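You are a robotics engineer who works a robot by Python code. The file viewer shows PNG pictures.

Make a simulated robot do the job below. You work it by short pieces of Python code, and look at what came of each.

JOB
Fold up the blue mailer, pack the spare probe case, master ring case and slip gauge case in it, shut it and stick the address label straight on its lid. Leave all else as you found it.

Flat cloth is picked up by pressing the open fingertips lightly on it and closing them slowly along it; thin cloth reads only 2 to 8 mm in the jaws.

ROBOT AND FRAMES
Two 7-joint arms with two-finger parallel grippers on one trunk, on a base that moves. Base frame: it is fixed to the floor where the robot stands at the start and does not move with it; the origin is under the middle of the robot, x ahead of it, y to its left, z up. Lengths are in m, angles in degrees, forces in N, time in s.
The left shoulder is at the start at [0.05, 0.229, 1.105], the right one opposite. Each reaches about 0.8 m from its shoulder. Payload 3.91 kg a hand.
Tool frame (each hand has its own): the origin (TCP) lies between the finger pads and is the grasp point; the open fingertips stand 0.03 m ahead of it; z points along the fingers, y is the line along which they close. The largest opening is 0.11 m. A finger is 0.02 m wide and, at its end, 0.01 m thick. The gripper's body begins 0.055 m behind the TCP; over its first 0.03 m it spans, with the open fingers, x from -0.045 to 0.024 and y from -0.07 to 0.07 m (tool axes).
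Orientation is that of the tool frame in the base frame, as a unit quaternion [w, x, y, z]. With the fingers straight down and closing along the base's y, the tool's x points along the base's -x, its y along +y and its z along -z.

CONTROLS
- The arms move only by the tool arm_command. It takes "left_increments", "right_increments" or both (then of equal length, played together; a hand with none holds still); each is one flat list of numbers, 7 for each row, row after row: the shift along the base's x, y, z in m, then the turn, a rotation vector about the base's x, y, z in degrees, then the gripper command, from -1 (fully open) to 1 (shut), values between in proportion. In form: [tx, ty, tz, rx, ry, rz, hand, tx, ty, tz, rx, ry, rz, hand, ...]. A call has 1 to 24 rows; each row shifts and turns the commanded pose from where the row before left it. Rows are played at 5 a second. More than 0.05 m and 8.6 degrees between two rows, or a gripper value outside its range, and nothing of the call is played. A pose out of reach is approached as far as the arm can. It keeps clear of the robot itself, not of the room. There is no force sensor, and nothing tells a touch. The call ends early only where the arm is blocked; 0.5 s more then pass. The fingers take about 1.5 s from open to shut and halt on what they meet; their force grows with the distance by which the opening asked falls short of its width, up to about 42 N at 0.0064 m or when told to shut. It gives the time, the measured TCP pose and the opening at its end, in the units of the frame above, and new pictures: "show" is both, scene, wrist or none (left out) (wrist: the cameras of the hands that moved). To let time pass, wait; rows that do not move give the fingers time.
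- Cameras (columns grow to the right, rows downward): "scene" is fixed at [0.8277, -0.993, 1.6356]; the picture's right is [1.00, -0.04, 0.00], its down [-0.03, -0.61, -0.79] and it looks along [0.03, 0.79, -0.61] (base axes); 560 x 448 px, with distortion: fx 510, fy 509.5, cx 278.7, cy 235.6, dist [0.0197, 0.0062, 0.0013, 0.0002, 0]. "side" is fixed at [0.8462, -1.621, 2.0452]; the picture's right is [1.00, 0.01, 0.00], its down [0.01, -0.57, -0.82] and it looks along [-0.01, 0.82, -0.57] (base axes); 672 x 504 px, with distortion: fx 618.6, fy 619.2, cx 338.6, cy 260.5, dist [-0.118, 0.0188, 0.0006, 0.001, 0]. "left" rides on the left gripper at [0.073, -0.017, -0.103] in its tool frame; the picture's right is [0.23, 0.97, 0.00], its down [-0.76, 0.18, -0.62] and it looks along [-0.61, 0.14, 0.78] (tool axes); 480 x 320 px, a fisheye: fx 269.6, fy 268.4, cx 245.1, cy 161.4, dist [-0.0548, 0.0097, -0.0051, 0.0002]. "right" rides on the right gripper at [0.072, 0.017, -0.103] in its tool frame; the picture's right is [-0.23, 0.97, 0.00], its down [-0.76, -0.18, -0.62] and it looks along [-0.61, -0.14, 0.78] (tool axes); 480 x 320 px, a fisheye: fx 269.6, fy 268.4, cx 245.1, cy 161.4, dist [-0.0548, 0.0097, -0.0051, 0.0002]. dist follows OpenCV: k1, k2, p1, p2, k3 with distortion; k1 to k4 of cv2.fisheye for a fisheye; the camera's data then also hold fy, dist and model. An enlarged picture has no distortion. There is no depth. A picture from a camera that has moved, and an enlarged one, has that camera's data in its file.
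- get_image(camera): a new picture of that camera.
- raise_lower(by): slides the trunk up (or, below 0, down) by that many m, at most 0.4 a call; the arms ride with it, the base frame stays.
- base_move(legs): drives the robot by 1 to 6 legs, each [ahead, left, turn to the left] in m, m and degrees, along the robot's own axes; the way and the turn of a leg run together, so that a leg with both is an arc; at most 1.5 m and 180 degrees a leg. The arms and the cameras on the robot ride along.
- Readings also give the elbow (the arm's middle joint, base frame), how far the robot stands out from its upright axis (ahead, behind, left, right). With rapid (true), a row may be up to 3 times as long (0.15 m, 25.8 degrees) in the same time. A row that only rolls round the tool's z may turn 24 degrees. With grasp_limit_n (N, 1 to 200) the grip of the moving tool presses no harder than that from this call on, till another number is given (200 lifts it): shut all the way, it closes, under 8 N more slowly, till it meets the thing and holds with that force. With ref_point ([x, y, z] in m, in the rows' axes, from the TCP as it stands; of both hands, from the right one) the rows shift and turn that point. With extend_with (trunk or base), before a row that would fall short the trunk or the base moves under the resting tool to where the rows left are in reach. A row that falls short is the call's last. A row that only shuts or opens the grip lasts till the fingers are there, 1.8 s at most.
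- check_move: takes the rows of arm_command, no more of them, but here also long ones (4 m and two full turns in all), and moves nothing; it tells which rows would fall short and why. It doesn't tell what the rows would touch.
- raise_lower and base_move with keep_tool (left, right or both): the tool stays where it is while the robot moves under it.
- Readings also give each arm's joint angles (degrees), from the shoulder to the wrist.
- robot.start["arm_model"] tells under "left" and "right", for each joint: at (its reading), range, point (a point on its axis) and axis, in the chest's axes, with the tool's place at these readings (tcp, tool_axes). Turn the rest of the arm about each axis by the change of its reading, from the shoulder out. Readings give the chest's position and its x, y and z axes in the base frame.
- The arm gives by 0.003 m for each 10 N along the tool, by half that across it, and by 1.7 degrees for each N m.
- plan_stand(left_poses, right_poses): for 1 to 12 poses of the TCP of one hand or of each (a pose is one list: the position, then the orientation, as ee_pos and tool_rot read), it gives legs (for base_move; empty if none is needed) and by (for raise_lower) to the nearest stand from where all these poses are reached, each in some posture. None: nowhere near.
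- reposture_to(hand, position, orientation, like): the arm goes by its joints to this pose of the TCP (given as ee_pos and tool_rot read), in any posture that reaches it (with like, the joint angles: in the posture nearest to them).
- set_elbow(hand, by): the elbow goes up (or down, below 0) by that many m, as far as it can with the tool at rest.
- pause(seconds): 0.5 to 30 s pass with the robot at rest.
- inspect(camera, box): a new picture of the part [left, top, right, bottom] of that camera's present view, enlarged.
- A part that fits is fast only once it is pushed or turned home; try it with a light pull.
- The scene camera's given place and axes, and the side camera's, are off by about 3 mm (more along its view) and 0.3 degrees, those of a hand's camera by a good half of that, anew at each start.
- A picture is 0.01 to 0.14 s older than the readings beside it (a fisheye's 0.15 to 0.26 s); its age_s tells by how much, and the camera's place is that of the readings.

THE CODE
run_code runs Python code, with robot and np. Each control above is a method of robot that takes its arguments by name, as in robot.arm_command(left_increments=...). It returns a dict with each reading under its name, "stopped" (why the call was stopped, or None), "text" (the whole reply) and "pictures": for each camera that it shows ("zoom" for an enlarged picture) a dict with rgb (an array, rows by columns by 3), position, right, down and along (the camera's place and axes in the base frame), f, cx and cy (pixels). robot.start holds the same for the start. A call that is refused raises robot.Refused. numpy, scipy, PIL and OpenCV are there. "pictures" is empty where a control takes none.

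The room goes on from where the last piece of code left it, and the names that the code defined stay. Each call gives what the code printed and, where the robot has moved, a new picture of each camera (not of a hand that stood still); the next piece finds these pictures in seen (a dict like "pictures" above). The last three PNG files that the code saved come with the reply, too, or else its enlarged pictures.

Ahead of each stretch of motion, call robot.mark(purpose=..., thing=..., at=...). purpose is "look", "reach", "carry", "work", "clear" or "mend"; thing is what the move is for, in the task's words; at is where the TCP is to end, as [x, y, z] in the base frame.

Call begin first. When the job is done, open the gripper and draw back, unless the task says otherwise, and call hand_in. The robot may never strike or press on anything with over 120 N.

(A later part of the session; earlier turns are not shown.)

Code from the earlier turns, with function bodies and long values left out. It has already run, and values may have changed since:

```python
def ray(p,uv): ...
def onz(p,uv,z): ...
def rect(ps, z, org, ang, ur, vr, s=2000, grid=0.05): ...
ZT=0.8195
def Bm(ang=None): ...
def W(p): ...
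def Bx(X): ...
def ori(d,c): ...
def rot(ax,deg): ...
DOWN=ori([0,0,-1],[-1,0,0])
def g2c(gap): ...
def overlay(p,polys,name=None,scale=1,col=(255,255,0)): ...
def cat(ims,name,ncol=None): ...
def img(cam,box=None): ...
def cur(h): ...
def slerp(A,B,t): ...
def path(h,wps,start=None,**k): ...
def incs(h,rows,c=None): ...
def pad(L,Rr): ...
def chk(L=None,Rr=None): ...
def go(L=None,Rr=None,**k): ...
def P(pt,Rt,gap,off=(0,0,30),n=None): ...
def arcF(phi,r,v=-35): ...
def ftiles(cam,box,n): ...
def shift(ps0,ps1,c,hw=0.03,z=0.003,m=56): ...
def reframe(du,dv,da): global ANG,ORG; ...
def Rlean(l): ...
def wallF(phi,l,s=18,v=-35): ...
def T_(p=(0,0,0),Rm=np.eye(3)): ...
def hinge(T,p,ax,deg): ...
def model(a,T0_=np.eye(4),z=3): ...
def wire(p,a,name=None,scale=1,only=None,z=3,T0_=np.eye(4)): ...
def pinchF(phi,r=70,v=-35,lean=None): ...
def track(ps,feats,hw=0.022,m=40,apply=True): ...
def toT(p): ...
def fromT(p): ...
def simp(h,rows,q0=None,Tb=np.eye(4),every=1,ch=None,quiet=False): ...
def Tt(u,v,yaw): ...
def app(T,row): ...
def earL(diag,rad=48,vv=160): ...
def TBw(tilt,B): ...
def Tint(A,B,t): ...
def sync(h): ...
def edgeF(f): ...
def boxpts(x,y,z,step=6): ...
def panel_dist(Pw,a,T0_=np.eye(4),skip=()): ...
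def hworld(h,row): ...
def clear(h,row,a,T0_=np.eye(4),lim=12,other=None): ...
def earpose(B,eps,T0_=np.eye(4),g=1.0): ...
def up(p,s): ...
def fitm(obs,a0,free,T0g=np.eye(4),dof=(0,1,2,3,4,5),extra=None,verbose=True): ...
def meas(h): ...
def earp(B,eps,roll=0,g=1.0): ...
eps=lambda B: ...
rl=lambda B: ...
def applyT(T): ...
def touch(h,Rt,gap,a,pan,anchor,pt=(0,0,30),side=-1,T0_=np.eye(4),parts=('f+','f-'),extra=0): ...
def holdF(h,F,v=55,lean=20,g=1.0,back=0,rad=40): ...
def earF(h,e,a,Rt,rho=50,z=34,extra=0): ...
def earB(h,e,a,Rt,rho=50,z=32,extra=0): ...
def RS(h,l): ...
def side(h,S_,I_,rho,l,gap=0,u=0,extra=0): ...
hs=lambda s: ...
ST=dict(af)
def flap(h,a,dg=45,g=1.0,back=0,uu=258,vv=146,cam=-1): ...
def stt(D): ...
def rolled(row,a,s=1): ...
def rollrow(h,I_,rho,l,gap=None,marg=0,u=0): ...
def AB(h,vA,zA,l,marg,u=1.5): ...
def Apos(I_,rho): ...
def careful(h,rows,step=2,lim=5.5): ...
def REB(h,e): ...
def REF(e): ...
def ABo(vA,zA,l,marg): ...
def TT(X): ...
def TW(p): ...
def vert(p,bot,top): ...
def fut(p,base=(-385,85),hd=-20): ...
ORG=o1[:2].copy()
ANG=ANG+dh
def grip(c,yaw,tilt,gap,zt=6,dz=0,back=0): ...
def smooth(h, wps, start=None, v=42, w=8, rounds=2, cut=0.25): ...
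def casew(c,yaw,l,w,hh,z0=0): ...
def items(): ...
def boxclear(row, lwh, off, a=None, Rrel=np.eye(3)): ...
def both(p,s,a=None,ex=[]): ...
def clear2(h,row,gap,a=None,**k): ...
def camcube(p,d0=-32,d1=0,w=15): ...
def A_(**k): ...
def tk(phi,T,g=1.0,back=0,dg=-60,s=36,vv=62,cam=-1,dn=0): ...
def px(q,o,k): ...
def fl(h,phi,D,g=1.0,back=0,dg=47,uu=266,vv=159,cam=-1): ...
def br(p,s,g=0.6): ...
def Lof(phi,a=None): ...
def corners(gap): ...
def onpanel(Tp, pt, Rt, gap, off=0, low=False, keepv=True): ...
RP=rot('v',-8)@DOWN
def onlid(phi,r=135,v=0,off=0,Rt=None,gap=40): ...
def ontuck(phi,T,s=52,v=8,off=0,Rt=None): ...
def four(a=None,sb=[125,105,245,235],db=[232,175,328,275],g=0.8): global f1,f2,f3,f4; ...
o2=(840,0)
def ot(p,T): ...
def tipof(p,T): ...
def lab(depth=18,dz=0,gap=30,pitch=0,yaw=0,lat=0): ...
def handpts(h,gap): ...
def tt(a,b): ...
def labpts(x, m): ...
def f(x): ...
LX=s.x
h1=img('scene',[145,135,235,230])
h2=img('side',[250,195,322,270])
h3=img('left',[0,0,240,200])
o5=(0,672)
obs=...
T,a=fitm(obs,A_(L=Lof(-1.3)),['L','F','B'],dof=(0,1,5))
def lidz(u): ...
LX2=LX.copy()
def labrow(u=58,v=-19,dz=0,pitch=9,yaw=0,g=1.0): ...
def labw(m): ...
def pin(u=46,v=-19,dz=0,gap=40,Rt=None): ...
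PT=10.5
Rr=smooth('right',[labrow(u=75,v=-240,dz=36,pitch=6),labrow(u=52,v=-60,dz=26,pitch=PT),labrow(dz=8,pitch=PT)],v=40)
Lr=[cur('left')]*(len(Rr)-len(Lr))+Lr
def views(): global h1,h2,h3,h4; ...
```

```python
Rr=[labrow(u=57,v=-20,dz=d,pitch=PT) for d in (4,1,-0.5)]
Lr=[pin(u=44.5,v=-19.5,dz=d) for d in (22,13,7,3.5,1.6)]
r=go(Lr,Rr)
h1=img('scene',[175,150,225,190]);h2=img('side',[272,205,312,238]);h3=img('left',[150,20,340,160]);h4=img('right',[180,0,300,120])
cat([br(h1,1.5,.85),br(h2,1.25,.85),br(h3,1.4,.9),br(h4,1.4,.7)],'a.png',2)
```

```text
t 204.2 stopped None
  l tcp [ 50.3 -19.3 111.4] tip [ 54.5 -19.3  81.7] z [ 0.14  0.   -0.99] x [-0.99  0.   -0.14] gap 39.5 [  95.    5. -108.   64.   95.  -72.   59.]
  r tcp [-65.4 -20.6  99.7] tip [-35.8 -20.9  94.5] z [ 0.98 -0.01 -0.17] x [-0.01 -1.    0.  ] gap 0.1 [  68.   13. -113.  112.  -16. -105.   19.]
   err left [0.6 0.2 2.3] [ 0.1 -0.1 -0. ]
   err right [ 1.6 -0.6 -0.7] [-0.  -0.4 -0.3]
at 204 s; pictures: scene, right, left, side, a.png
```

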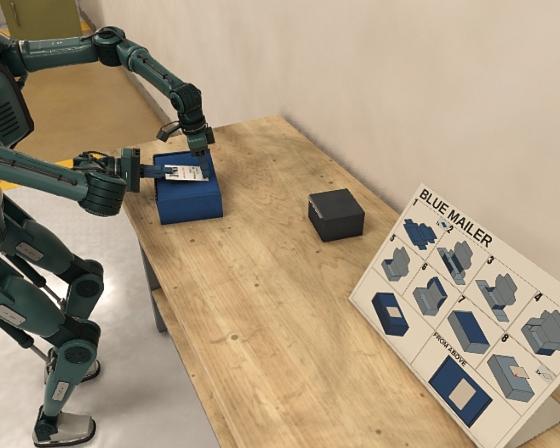

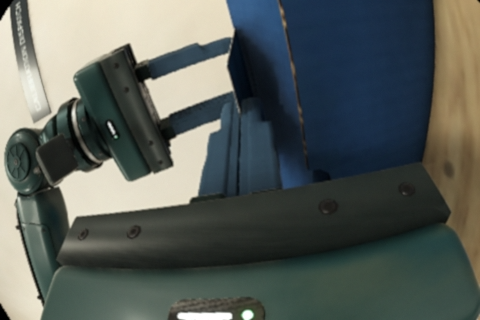

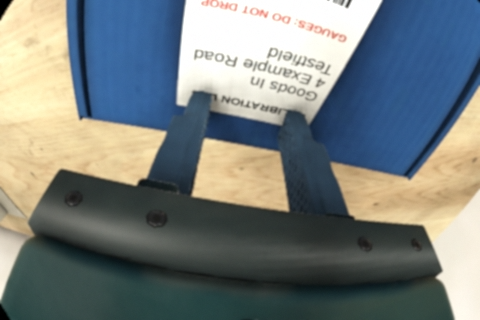

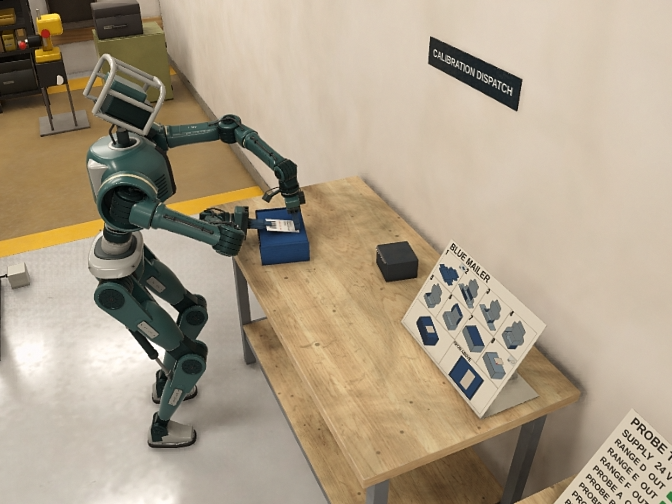

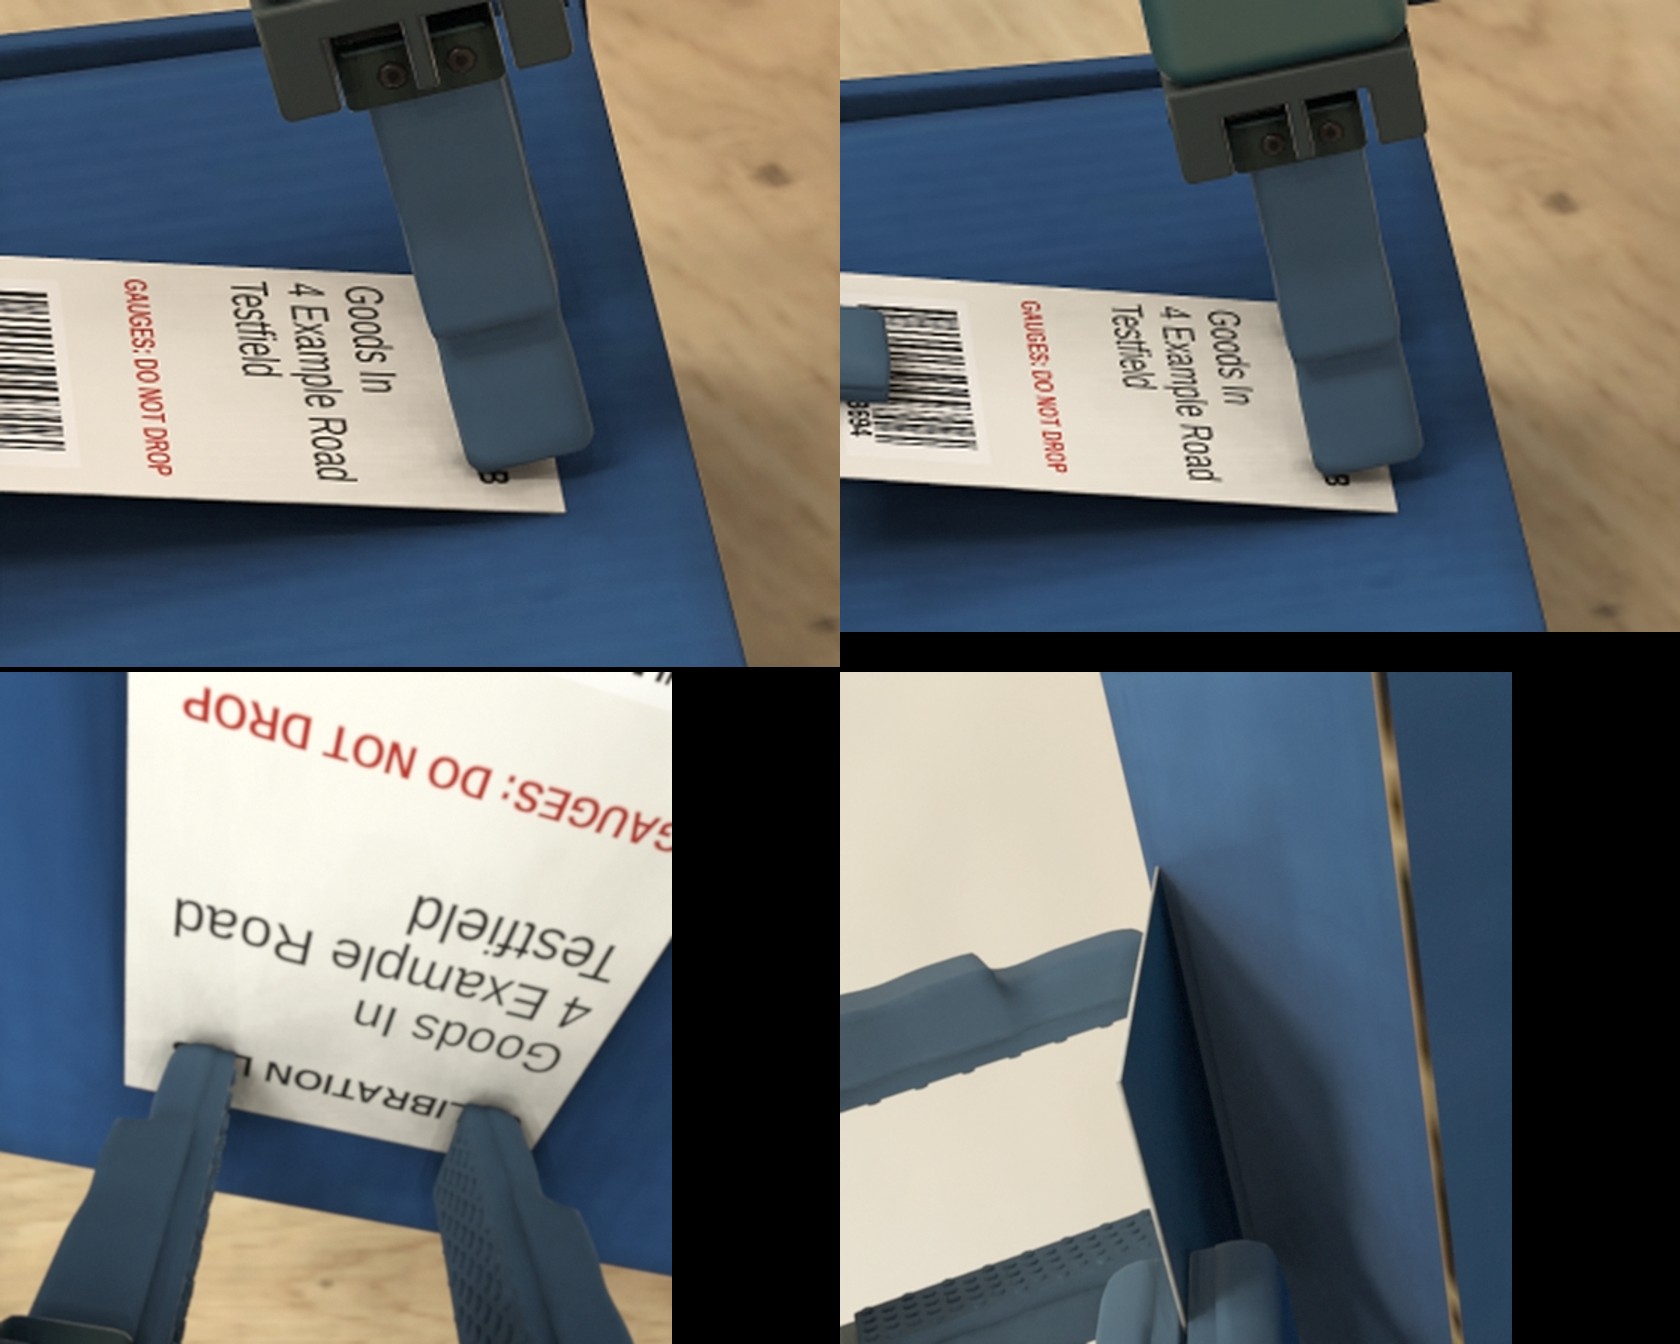

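```python
c=cur('right');z=c[1][:,2]
Rr=[(c[0],c[1],g2c(8))]*2+[(c[0]-z*a+[0,0,-b],c[1],g2c(8)) for a,b in((7,0.8),(14,1.6),(22,2.2),(32,1.5))]
Lr=[pin(u=44.5,v=-19.5,dz=d) for d in (1.6,1.2,1.0,0.6,-0.6,-1.8)]
for row in Rr: print(clear('right',row,ST,lim=12))
assert 'every row' in chk(Lr,Rr)['text']
robot.mark(purpose='work',thing='address label (lay it down and press it on)',at=[float(x) for x in W(Lr[-1][0])])
r=go(Lr,Rr)
h1=img('scene',[145,135,235,230]);h2=img('side',[250,195,322,270]);h3=img('left');h4=img('right',[150,0,330,150])
cat([br(h1,1.5,.85),br(h2,1.25,.85),br(h3,1.75,.9),br(h4,1.4,.7)],'a.png',2)
```

```text
['f+-F 4', 'f+-L 6', 'f+-T 10']
['f+-F 4', 'f+-L 6', 'f+-T 10']
['f+-F 7', 'f+-L 7', 'f+-T 10']
['f+-F 6', 'f+-L 8', 'f+-T 10']
['f+-F 6', 'f+-L 9']
['f+-F 11', 'f+-L 12']
check 6 rows: every row is in reach
t 206.5 stopped None
  l tcp [ 50.2 -18.1 108.3] tip [ 54.3 -18.   78.6] z [ 0.14  0.   -0.99] x [-0.99  0.   -0.14] gap 39.5 [  95.    5. -108.   64.   95.  -72.   59.]
  r tcp [-96.8 -19.  104.5] tip [-67.3 -19.3  99. ] z [ 0.98 -0.01 -0.18] x [-0.01 -1.   -0.  ] gap 7.9 [  68.   11. -114.  117.  -16. -111.   18.]
   err left [0.6 1.4 2.6] [ 0.1  0.1 -0. ]
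   err right [ 1.7  0.7 -0.2] [ 0.2  0.1 -0.3]
at 206 s; pictures: scene, right, left, side, a.png
```

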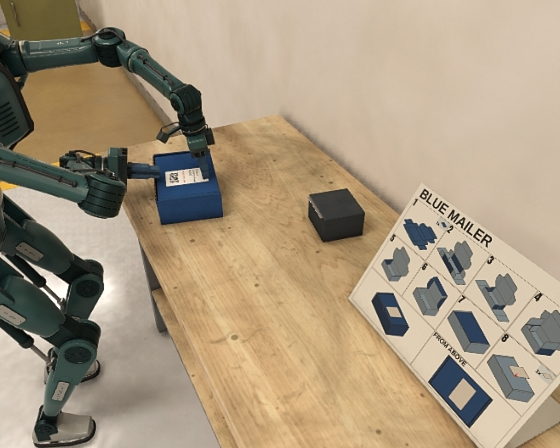

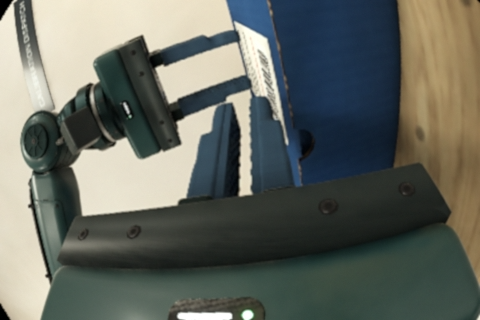

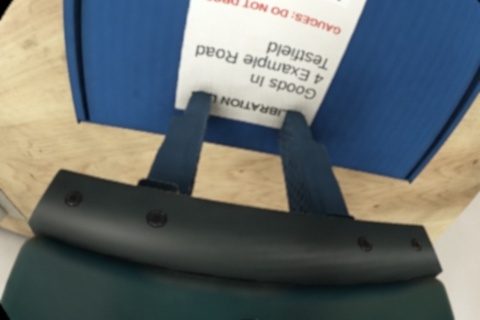

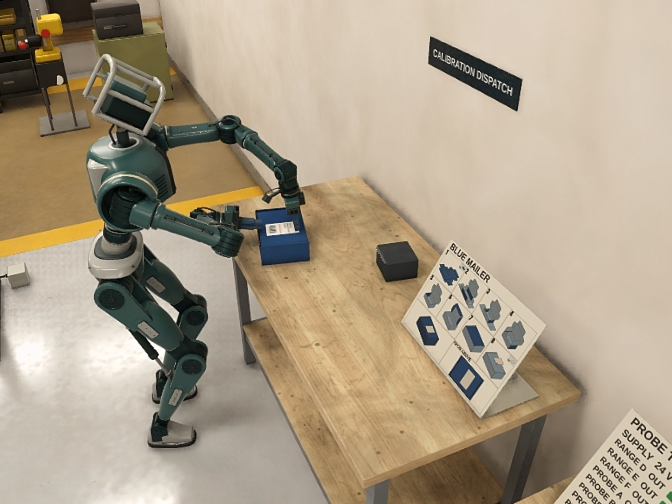

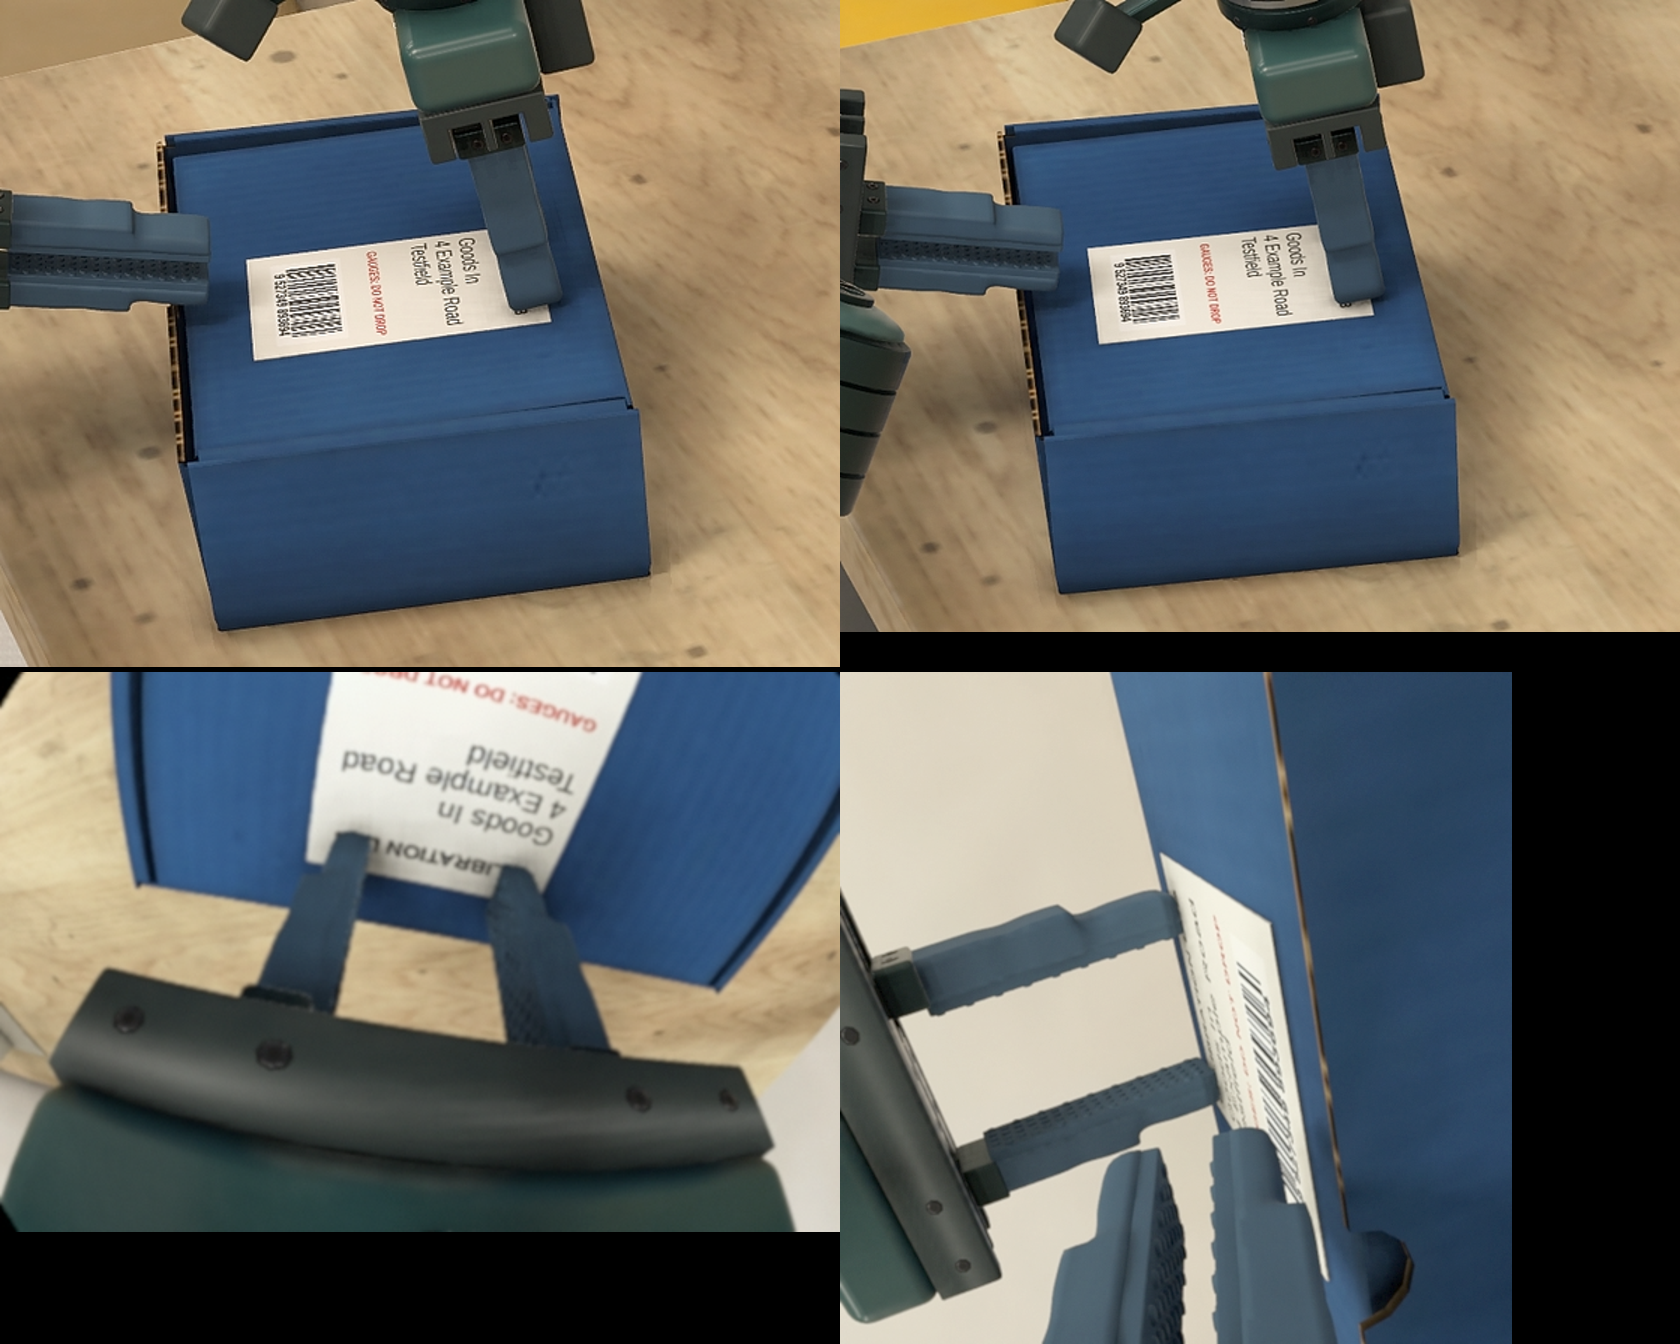

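```python
c=cur('right')
Rrest=rot('z',12)@rot('v',12)@c[1]
Rr=smooth('right',[P((-72,-70,112),c[1],20),P((-60,-250,150),Rrest,90)],v=40)
def pressat(u): return [pin(u=u+8,v=-19.5,dz=7),pin(u=u,v=-19.5,dz=4),pin(u=u,v=-19.5,dz=-2.4),pin(u=u,v=-19.5,dz=-2.6),pin(u=u,v=-19.5,dz=-2.6),pin(u=u,v=-19.5,dz=-2.6)]
Lr=[pin(u=44.5,v=-19.5,dz=-2.6)]*2+[pin(u=44.5,v=-19.5,dz=5),pin(u=28,v=-19.5,dz=8)]+pressat(0)
for i,row in enumerate(Rr): print(i,np.round(row[0]+30*row[1][:,2]),clear('right',row,ST,lim=26,other=Lr[min(i,len(Lr)-1)]))
assert 'every row' in chk(Lr,Rr)['text']
r=go(Lr,Rr)
Lr=[pin(u=0,v=-19.5,dz=5),pin(u=-17,v=-19.5,dz=8)]+pressat(-45)
print(clear('left',Lr[-1],ST,lim=15,other=cur('right')))
r=go(Lr,None)
h1=img('scene',[145,135,235,230]);h2=img('side',[250,195,322,270]);h3=img('left')
cat([br(h1,1.5,.85),br(h2,1.25,.85),br(h3,1.75,.9)],'a.png',2)
```

```text
0 [-71. -53. 108.] ['f+-F 15', 'f+-L 16', 'f+-T 18', 'hands 65']
1 [-70. -86. 115.] ['f+-F 17', 'f+-L 18', 'f+-T 20', 'f+-Ir 25', 'hands 59']
2 [ -68. -119.  122.] ['f+-F 19', 'f+-L 20', 'f+-T 21', 'f+-EFr 19', 'f+-Sr 16', 'f+-Ir 16', 'f+-Dr 21', 'hands 73']
3 [ -66. -152.  129.] ['f+-Sr 24', 'hands 85']
4 [ -64. -185.  136.] ['hands 100']
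5 [ -62. -217.  143.] ['hands 128']
6 [ -60. -250.  150.] ['hands 159']
check 10 rows: every row is in reach
t 208.5 stopped None
  l tcp [  6.4 -18.8 107.9] tip [ 10.6 -18.8  78.2] z [ 0.14 -0.   -0.99] x [-0.99  0.   -0.14] gap 39.5 [  97.    9. -109.   78.   94.  -71.   69.]
  r tcp [ -85.8 -253.7  162.2] tip [ -58.5 -248.2  151. ] z [ 0.91  0.18 -0.37] x [ 0.2  -0.98 -0.  ] gap 90.1 [  94.   78. -124.  142.  -10.  -53.    8.]
   err left [1.3 0.7 4.3] [-0.  -0.1 -0. ]
   err right [1.4 1.9 0.7] [ 0.2 -0.4 -0.2]
['f+-L 0', 'f--L 0', 'hands 158']
t 210.2 stopped None
  l tcp [-39.6 -18.9 106.2] tip [-35.4 -18.9  76.5] z [ 0.14  0.   -0.99] x [-0.99  0.   -0.14] gap 39.5 [ 100.   11. -110.   90.   92.  -70.   79.]
  r tcp [ -85.5 -253.6  161.8] tip [ -58.2 -248.1  150.5] z [ 0.91  0.18 -0.38] x [ 0.2  -0.98 -0.  ] gap 90.1 [  95.   78. -124.  142.  -10.  -53.    7.]
   err left [0.2 0.6 3.9] [ 0.1 -0.2 -0. ]
at 210 s; pictures: scene, right, left, side, a.png
```

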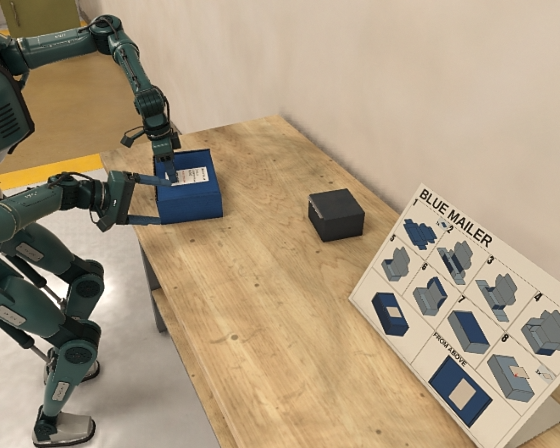

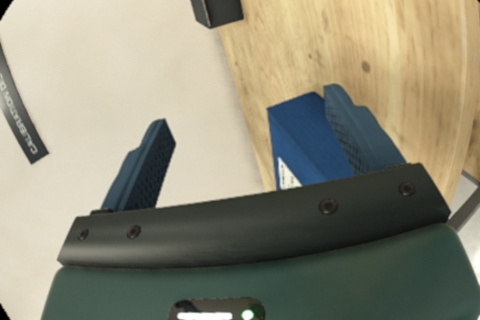

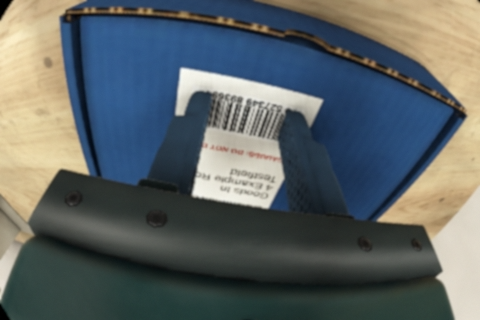

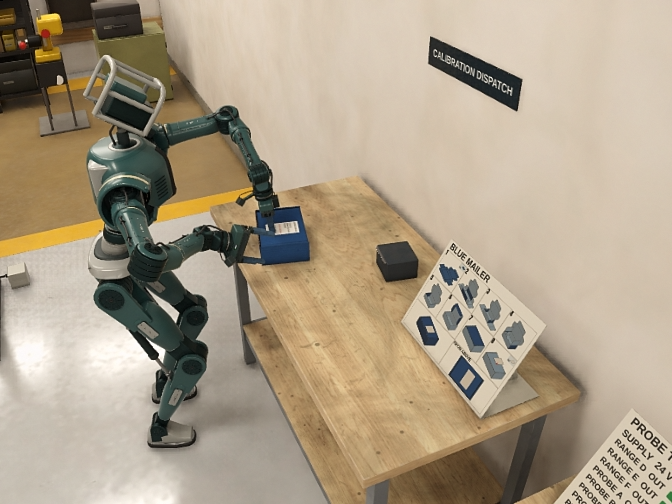

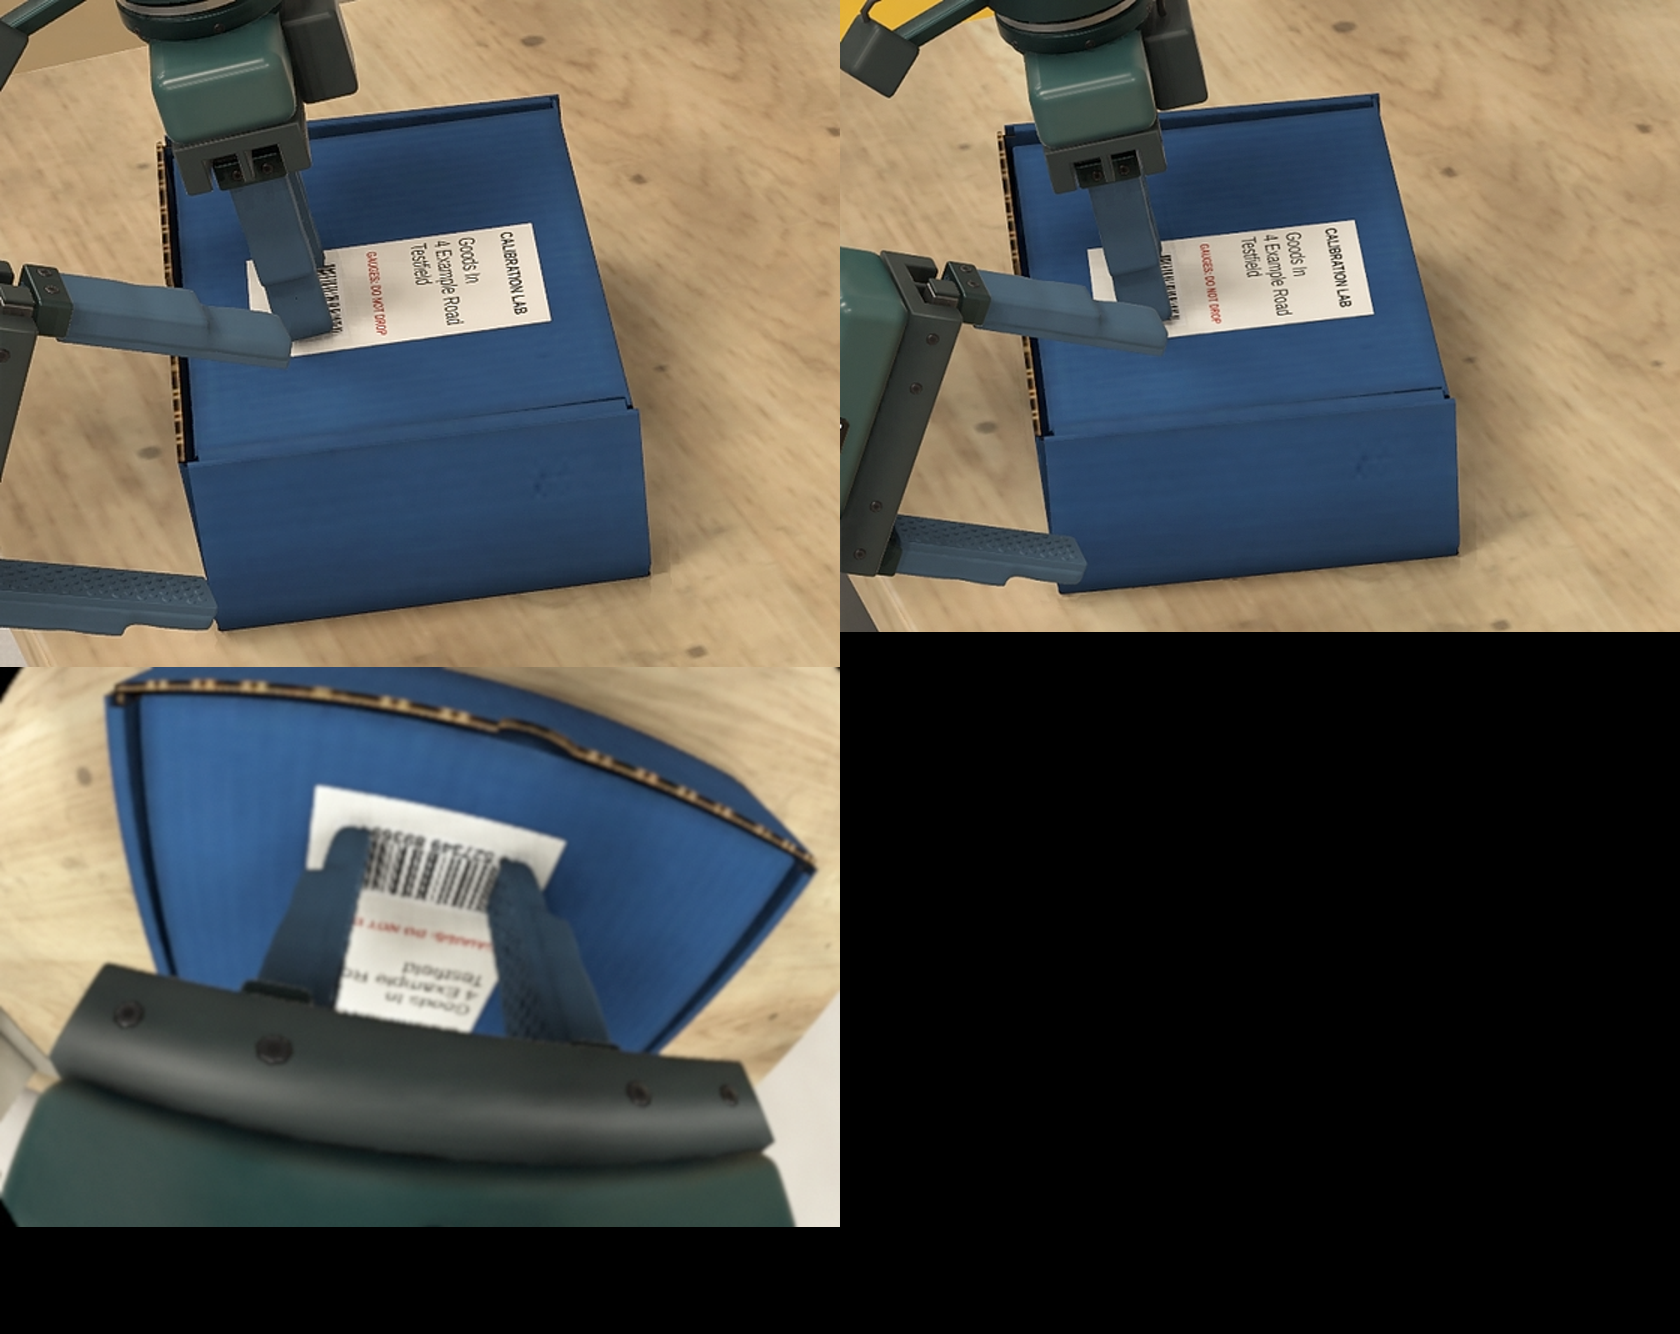

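```python
before=h1
Lr=[pin(u=-45,v=-19.5,dz=0.1),pin(u=-48,v=-19.5,dz=0.1),pin(u=-51,v=-19.5,dz=0.1),pin(u=-51,v=-19.5,dz=0.1)]
robot.mark(purpose='work',thing='address label (light pull to try that it is fast)',at=[float(x) for x in W(Lr[-1][0])])
r=go(Lr,None)
h1=img('scene',[145,135,235,230]);h3b=img('left')
cat([br(before,1.5,.85),br(h1,1.5,.85),br(h3,1.75,.9),br(h3b,1.75,.9)],'a.png',2)
```

```text
t 211.1 stopped None
  l tcp [-43.9 -18.9 107.1] tip [-39.5 -18.8  77.4] z [ 0.15  0.   -0.99] x [-0.99 -0.   -0.15] gap 39.5 [ 100.   12. -110.   92.   91.  -70.   80.]
  r tcp [ -85.2 -253.4  161.9] tip [ -58.  -247.9  150.6] z [ 0.91  0.18 -0.38] x [ 0.2  -0.98 -0.  ] gap 90.1 [  95.   78. -124.  142.  -10.  -53.    7.]
   err left [2.  0.6 2.3] [ 0.1 -0.4  0.1]
at 211 s; pictures: scene, left, side, a.png
```

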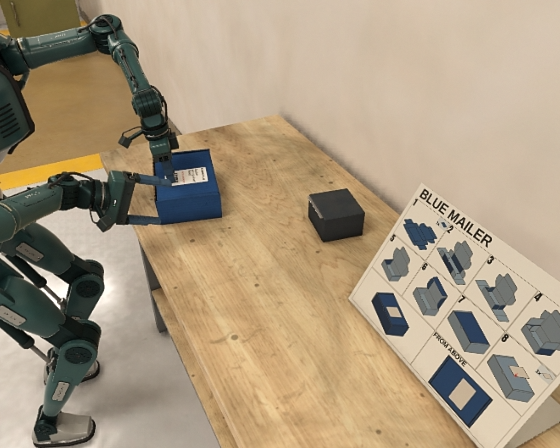

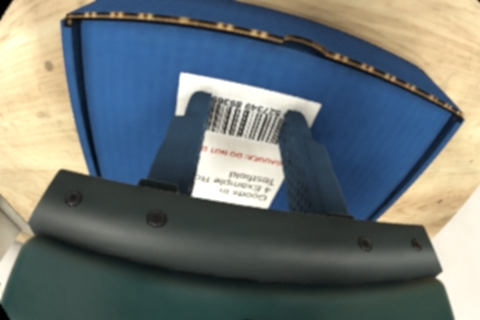

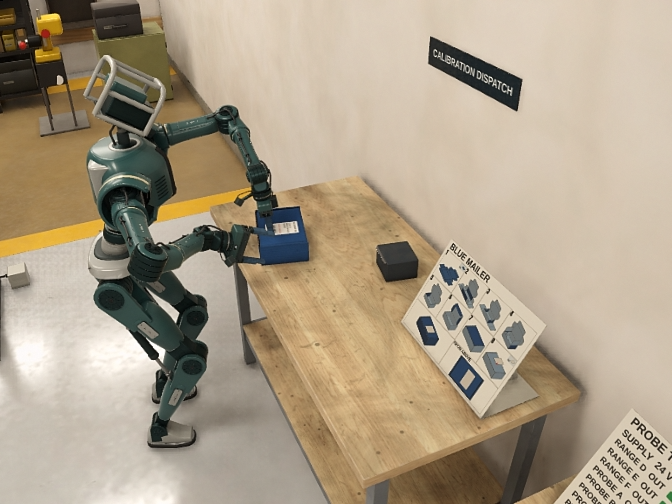

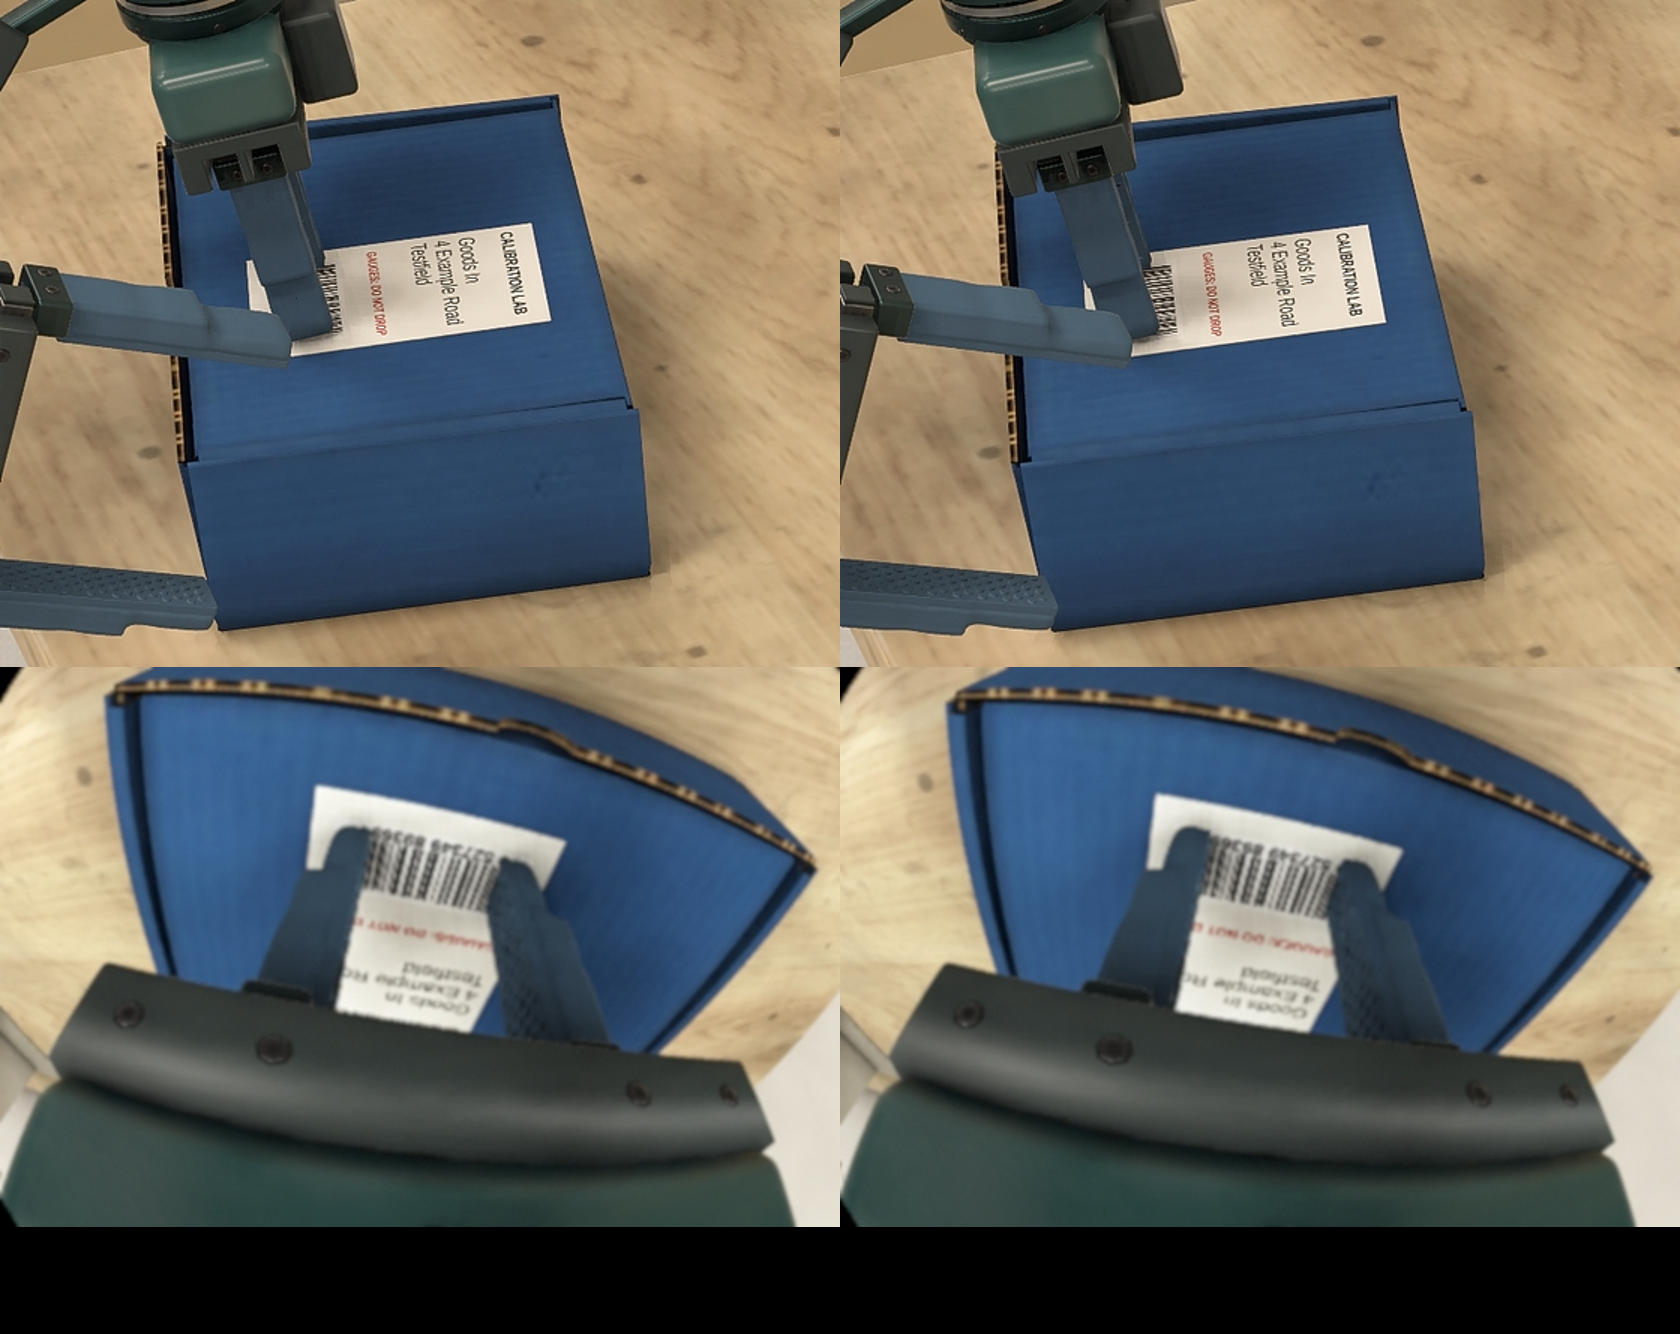

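```python
c=cur('left')
L0=[(c[0]+[0,0,10],c[1],c[2])]
Lr=L0+smooth('left',[P((-42,-10,135),RP,70),P((-60,170,200),rot('v',-14)@DOWN,110)],start=L0[-1],v=40)
cr=cur('right')
robot.mark(purpose='clear',thing='blue mailer with the address label',at=[float(x) for x in W(Lr[-1][0])])
assert 'every row' in chk(Lr,[(cr[0],cr[1],-1.0)])['text']
r=go(Lr,[(cr[0],cr[1],-1.0)])
h1=img('scene',[145,135,235,230]);h2=img('side',[250,195,322,270]);h3=img('left',[0,0,300,200]);h4=img('left')
cat([br(h1,1.5,.85),br(h2,1.25,.85),br(h3,1.4,.9),br(h4,1.75,.9)],'a.png',2)
rect(h1,ZT+0.076,ORG,ANG,(-0.11,0.11),(-0.15,0.15),s=3000,grid=0.05).save('b.png')
```

```text
check 7 rows: every row is in reach
t 213.1 stopped None
  l tcp [-66.5 171.1 228.9] tip [-59.3 171.1 199.8] z [ 0.24 -0.   -0.97] x [-0.97  0.   -0.24] gap 110.0 [ 117.   49. -108.  116.   94.  -79.   66.]
  r tcp [ -85.1 -255.2  161.5] tip [ -57.9 -249.7  150.1] z [ 0.91  0.18 -0.38] x [ 0.19 -0.98 -0.  ] gap 109.9 [  95.   78. -124.  142.   -9.  -53.    7.]
   err left [ 0.8  1.1 -0.2] [ 0.   0.2 -0.2]
   err right [2.  0.4 0. ] [ 0.3  0.  -0.4]
at 213 s; pictures: scene, right, left, side, a.png, b.png
```

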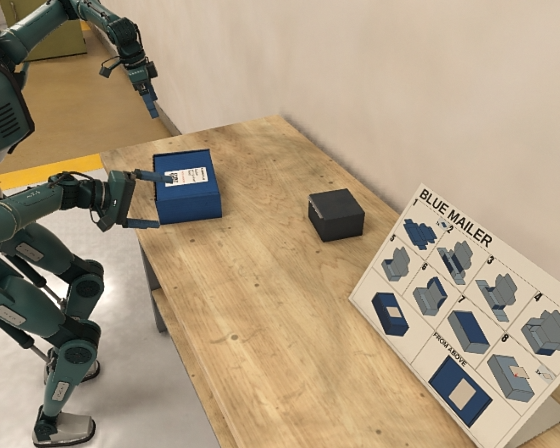

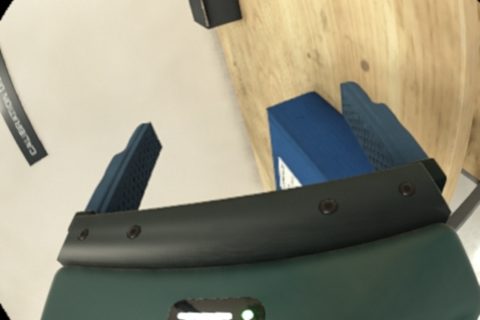

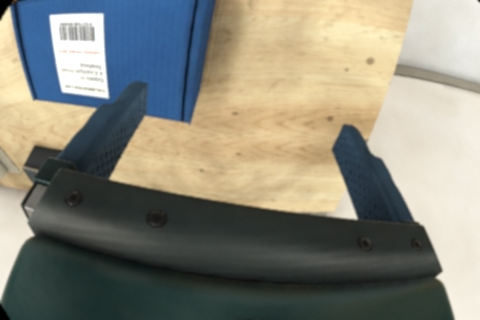

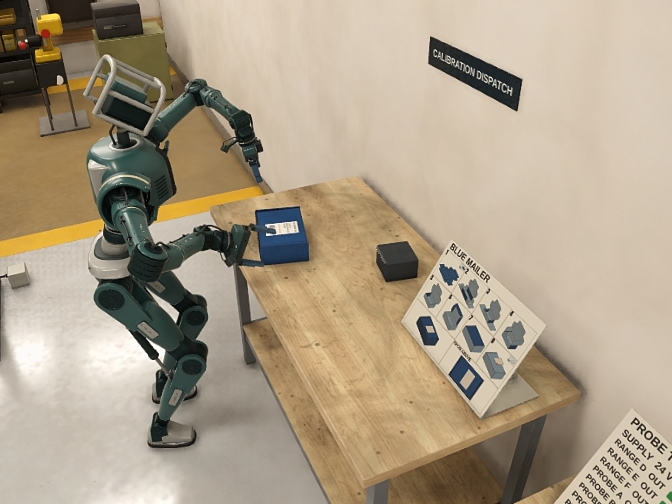

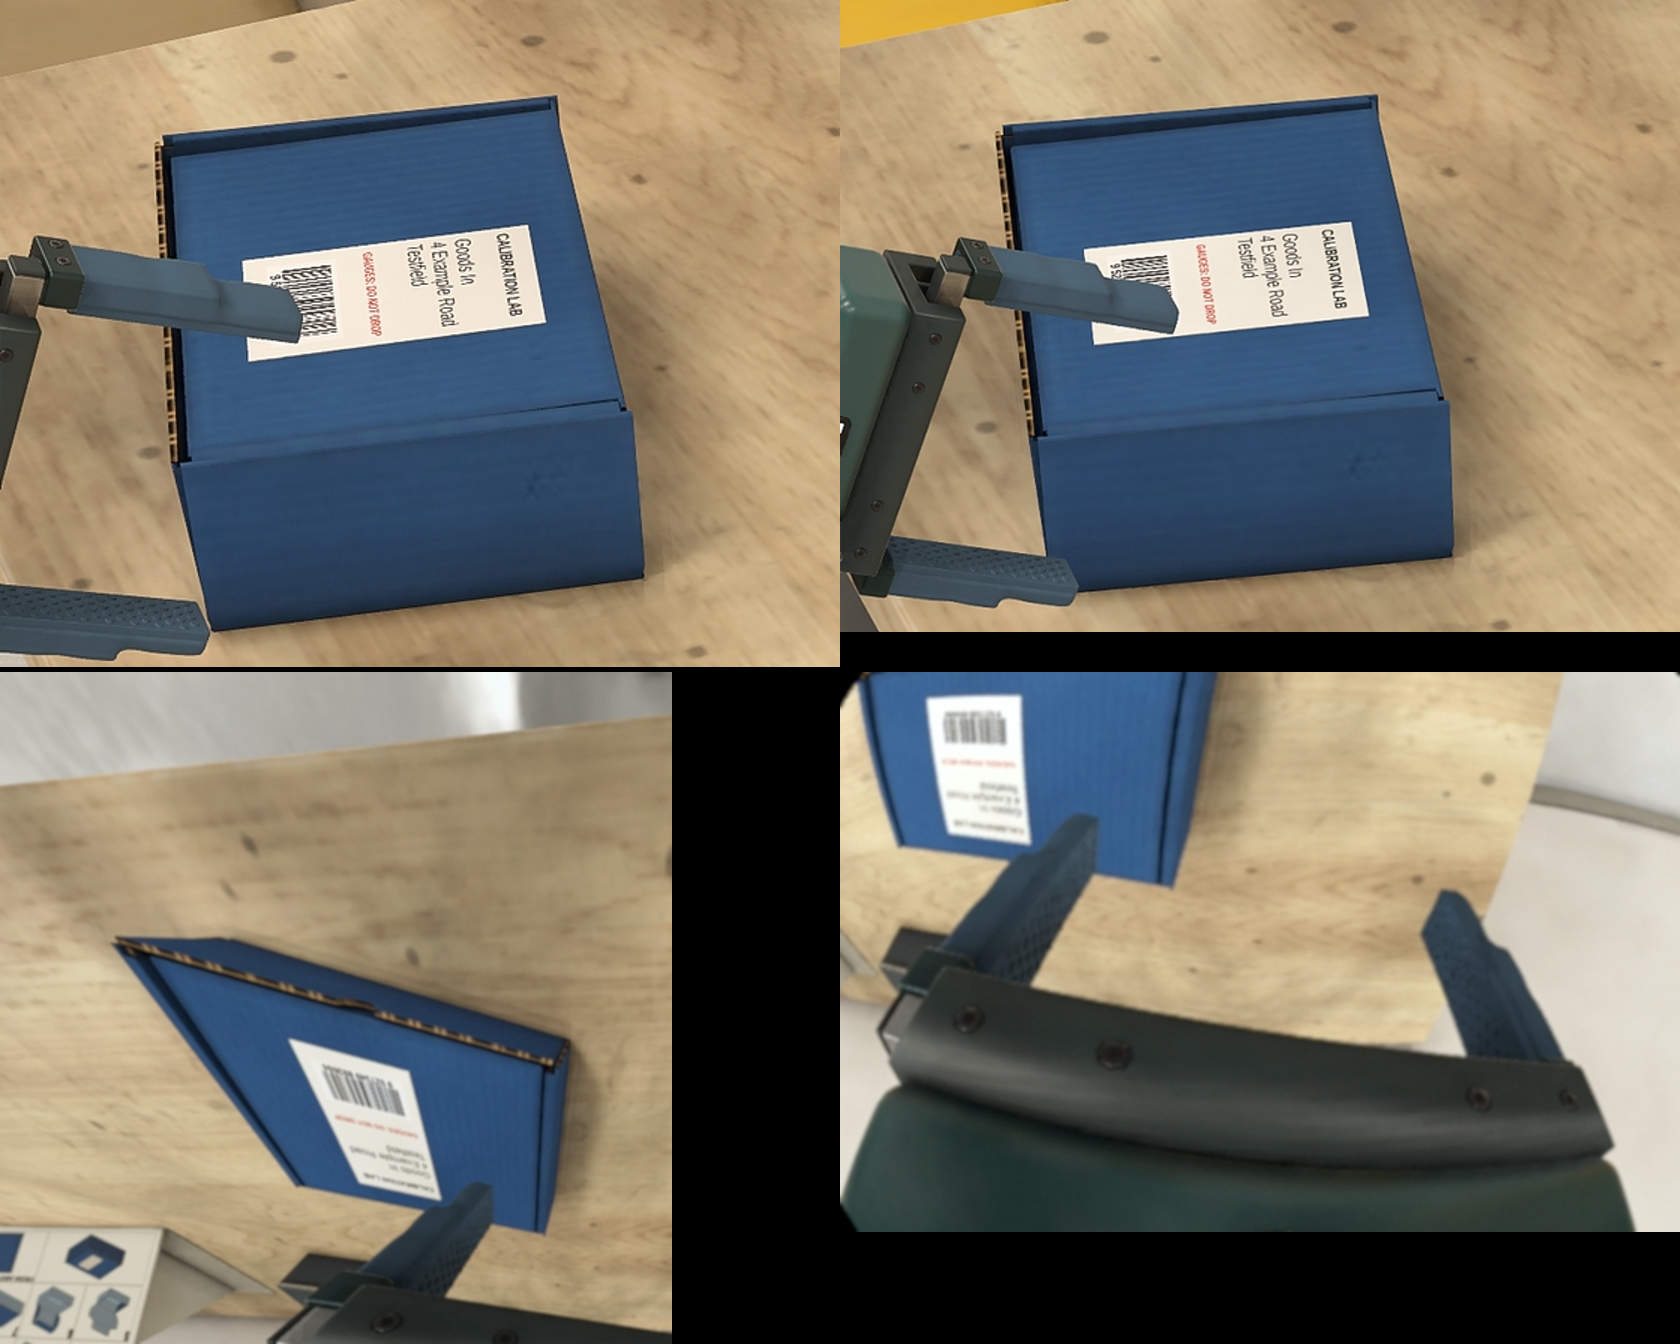

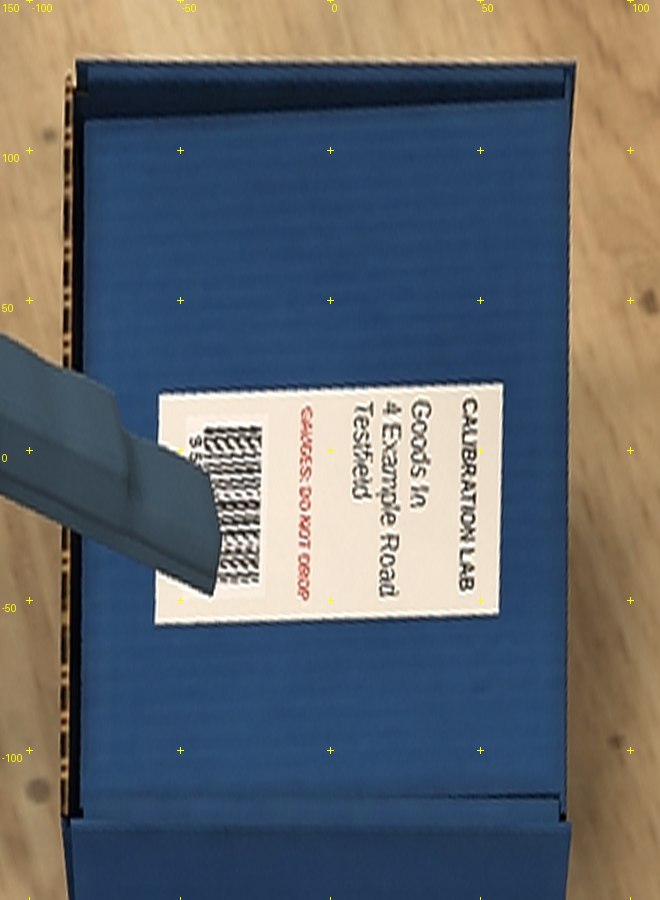

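```python
Tl=model(ST)['L'][0];n=Tl[:3,2];p0=(Tl@[200,0,0,1])[:3]
def onlidp(p,uv):
    o,v=ray(p,uv);o=Bx(o);v=Bm().T@v;return o+v*((p0-o)@n)/(v@n)
Lc=np.array([onlidp(h1,px(q,(0,0),1.5)) for q in[(242,260),(527,225),(546,323),(249,362)]]);print(np.round(Lc,1),'centre',np.round(Lc.mean(0),1))
ang=lambda d:np.degrees(np.arctan2(d[1],d[0]))
bx=[Bx(onz(h1,px(q,(0,0),1.5),ZT+.079)) for q in[(163,135),(557,96),(632,411),(182,463)]]
print('label across-edges',round(ang(Lc[0]-Lc[3])-90,2),round(ang(Lc[1]-Lc[2])-90,2),'box',round(ang(bx[0]-bx[3])-90,2),round(ang(bx[1]-bx[2])-90,2))
st=robot.start['pictures']
n1=img('scene');n2=img('side')
ims=[up(st['scene'],1.4),up(n1,1.4)]
if 'side' in st: ims+=[up(st['side'],1.17),up(n2,1.17)]
cat(ims,'a.png',2)
```

```text
[[-57.   21.9  74.2]
 [ 57.2  18.8  77.6]
 [ 56.1 -57.7  77.6]
 [-58.2 -55.6  74.2]] centre [ -0.5 -18.1  75.9]
label across-edges -0.87 -0.84 box -0.3 -0.34
at 213 s; pictures: a.png
```

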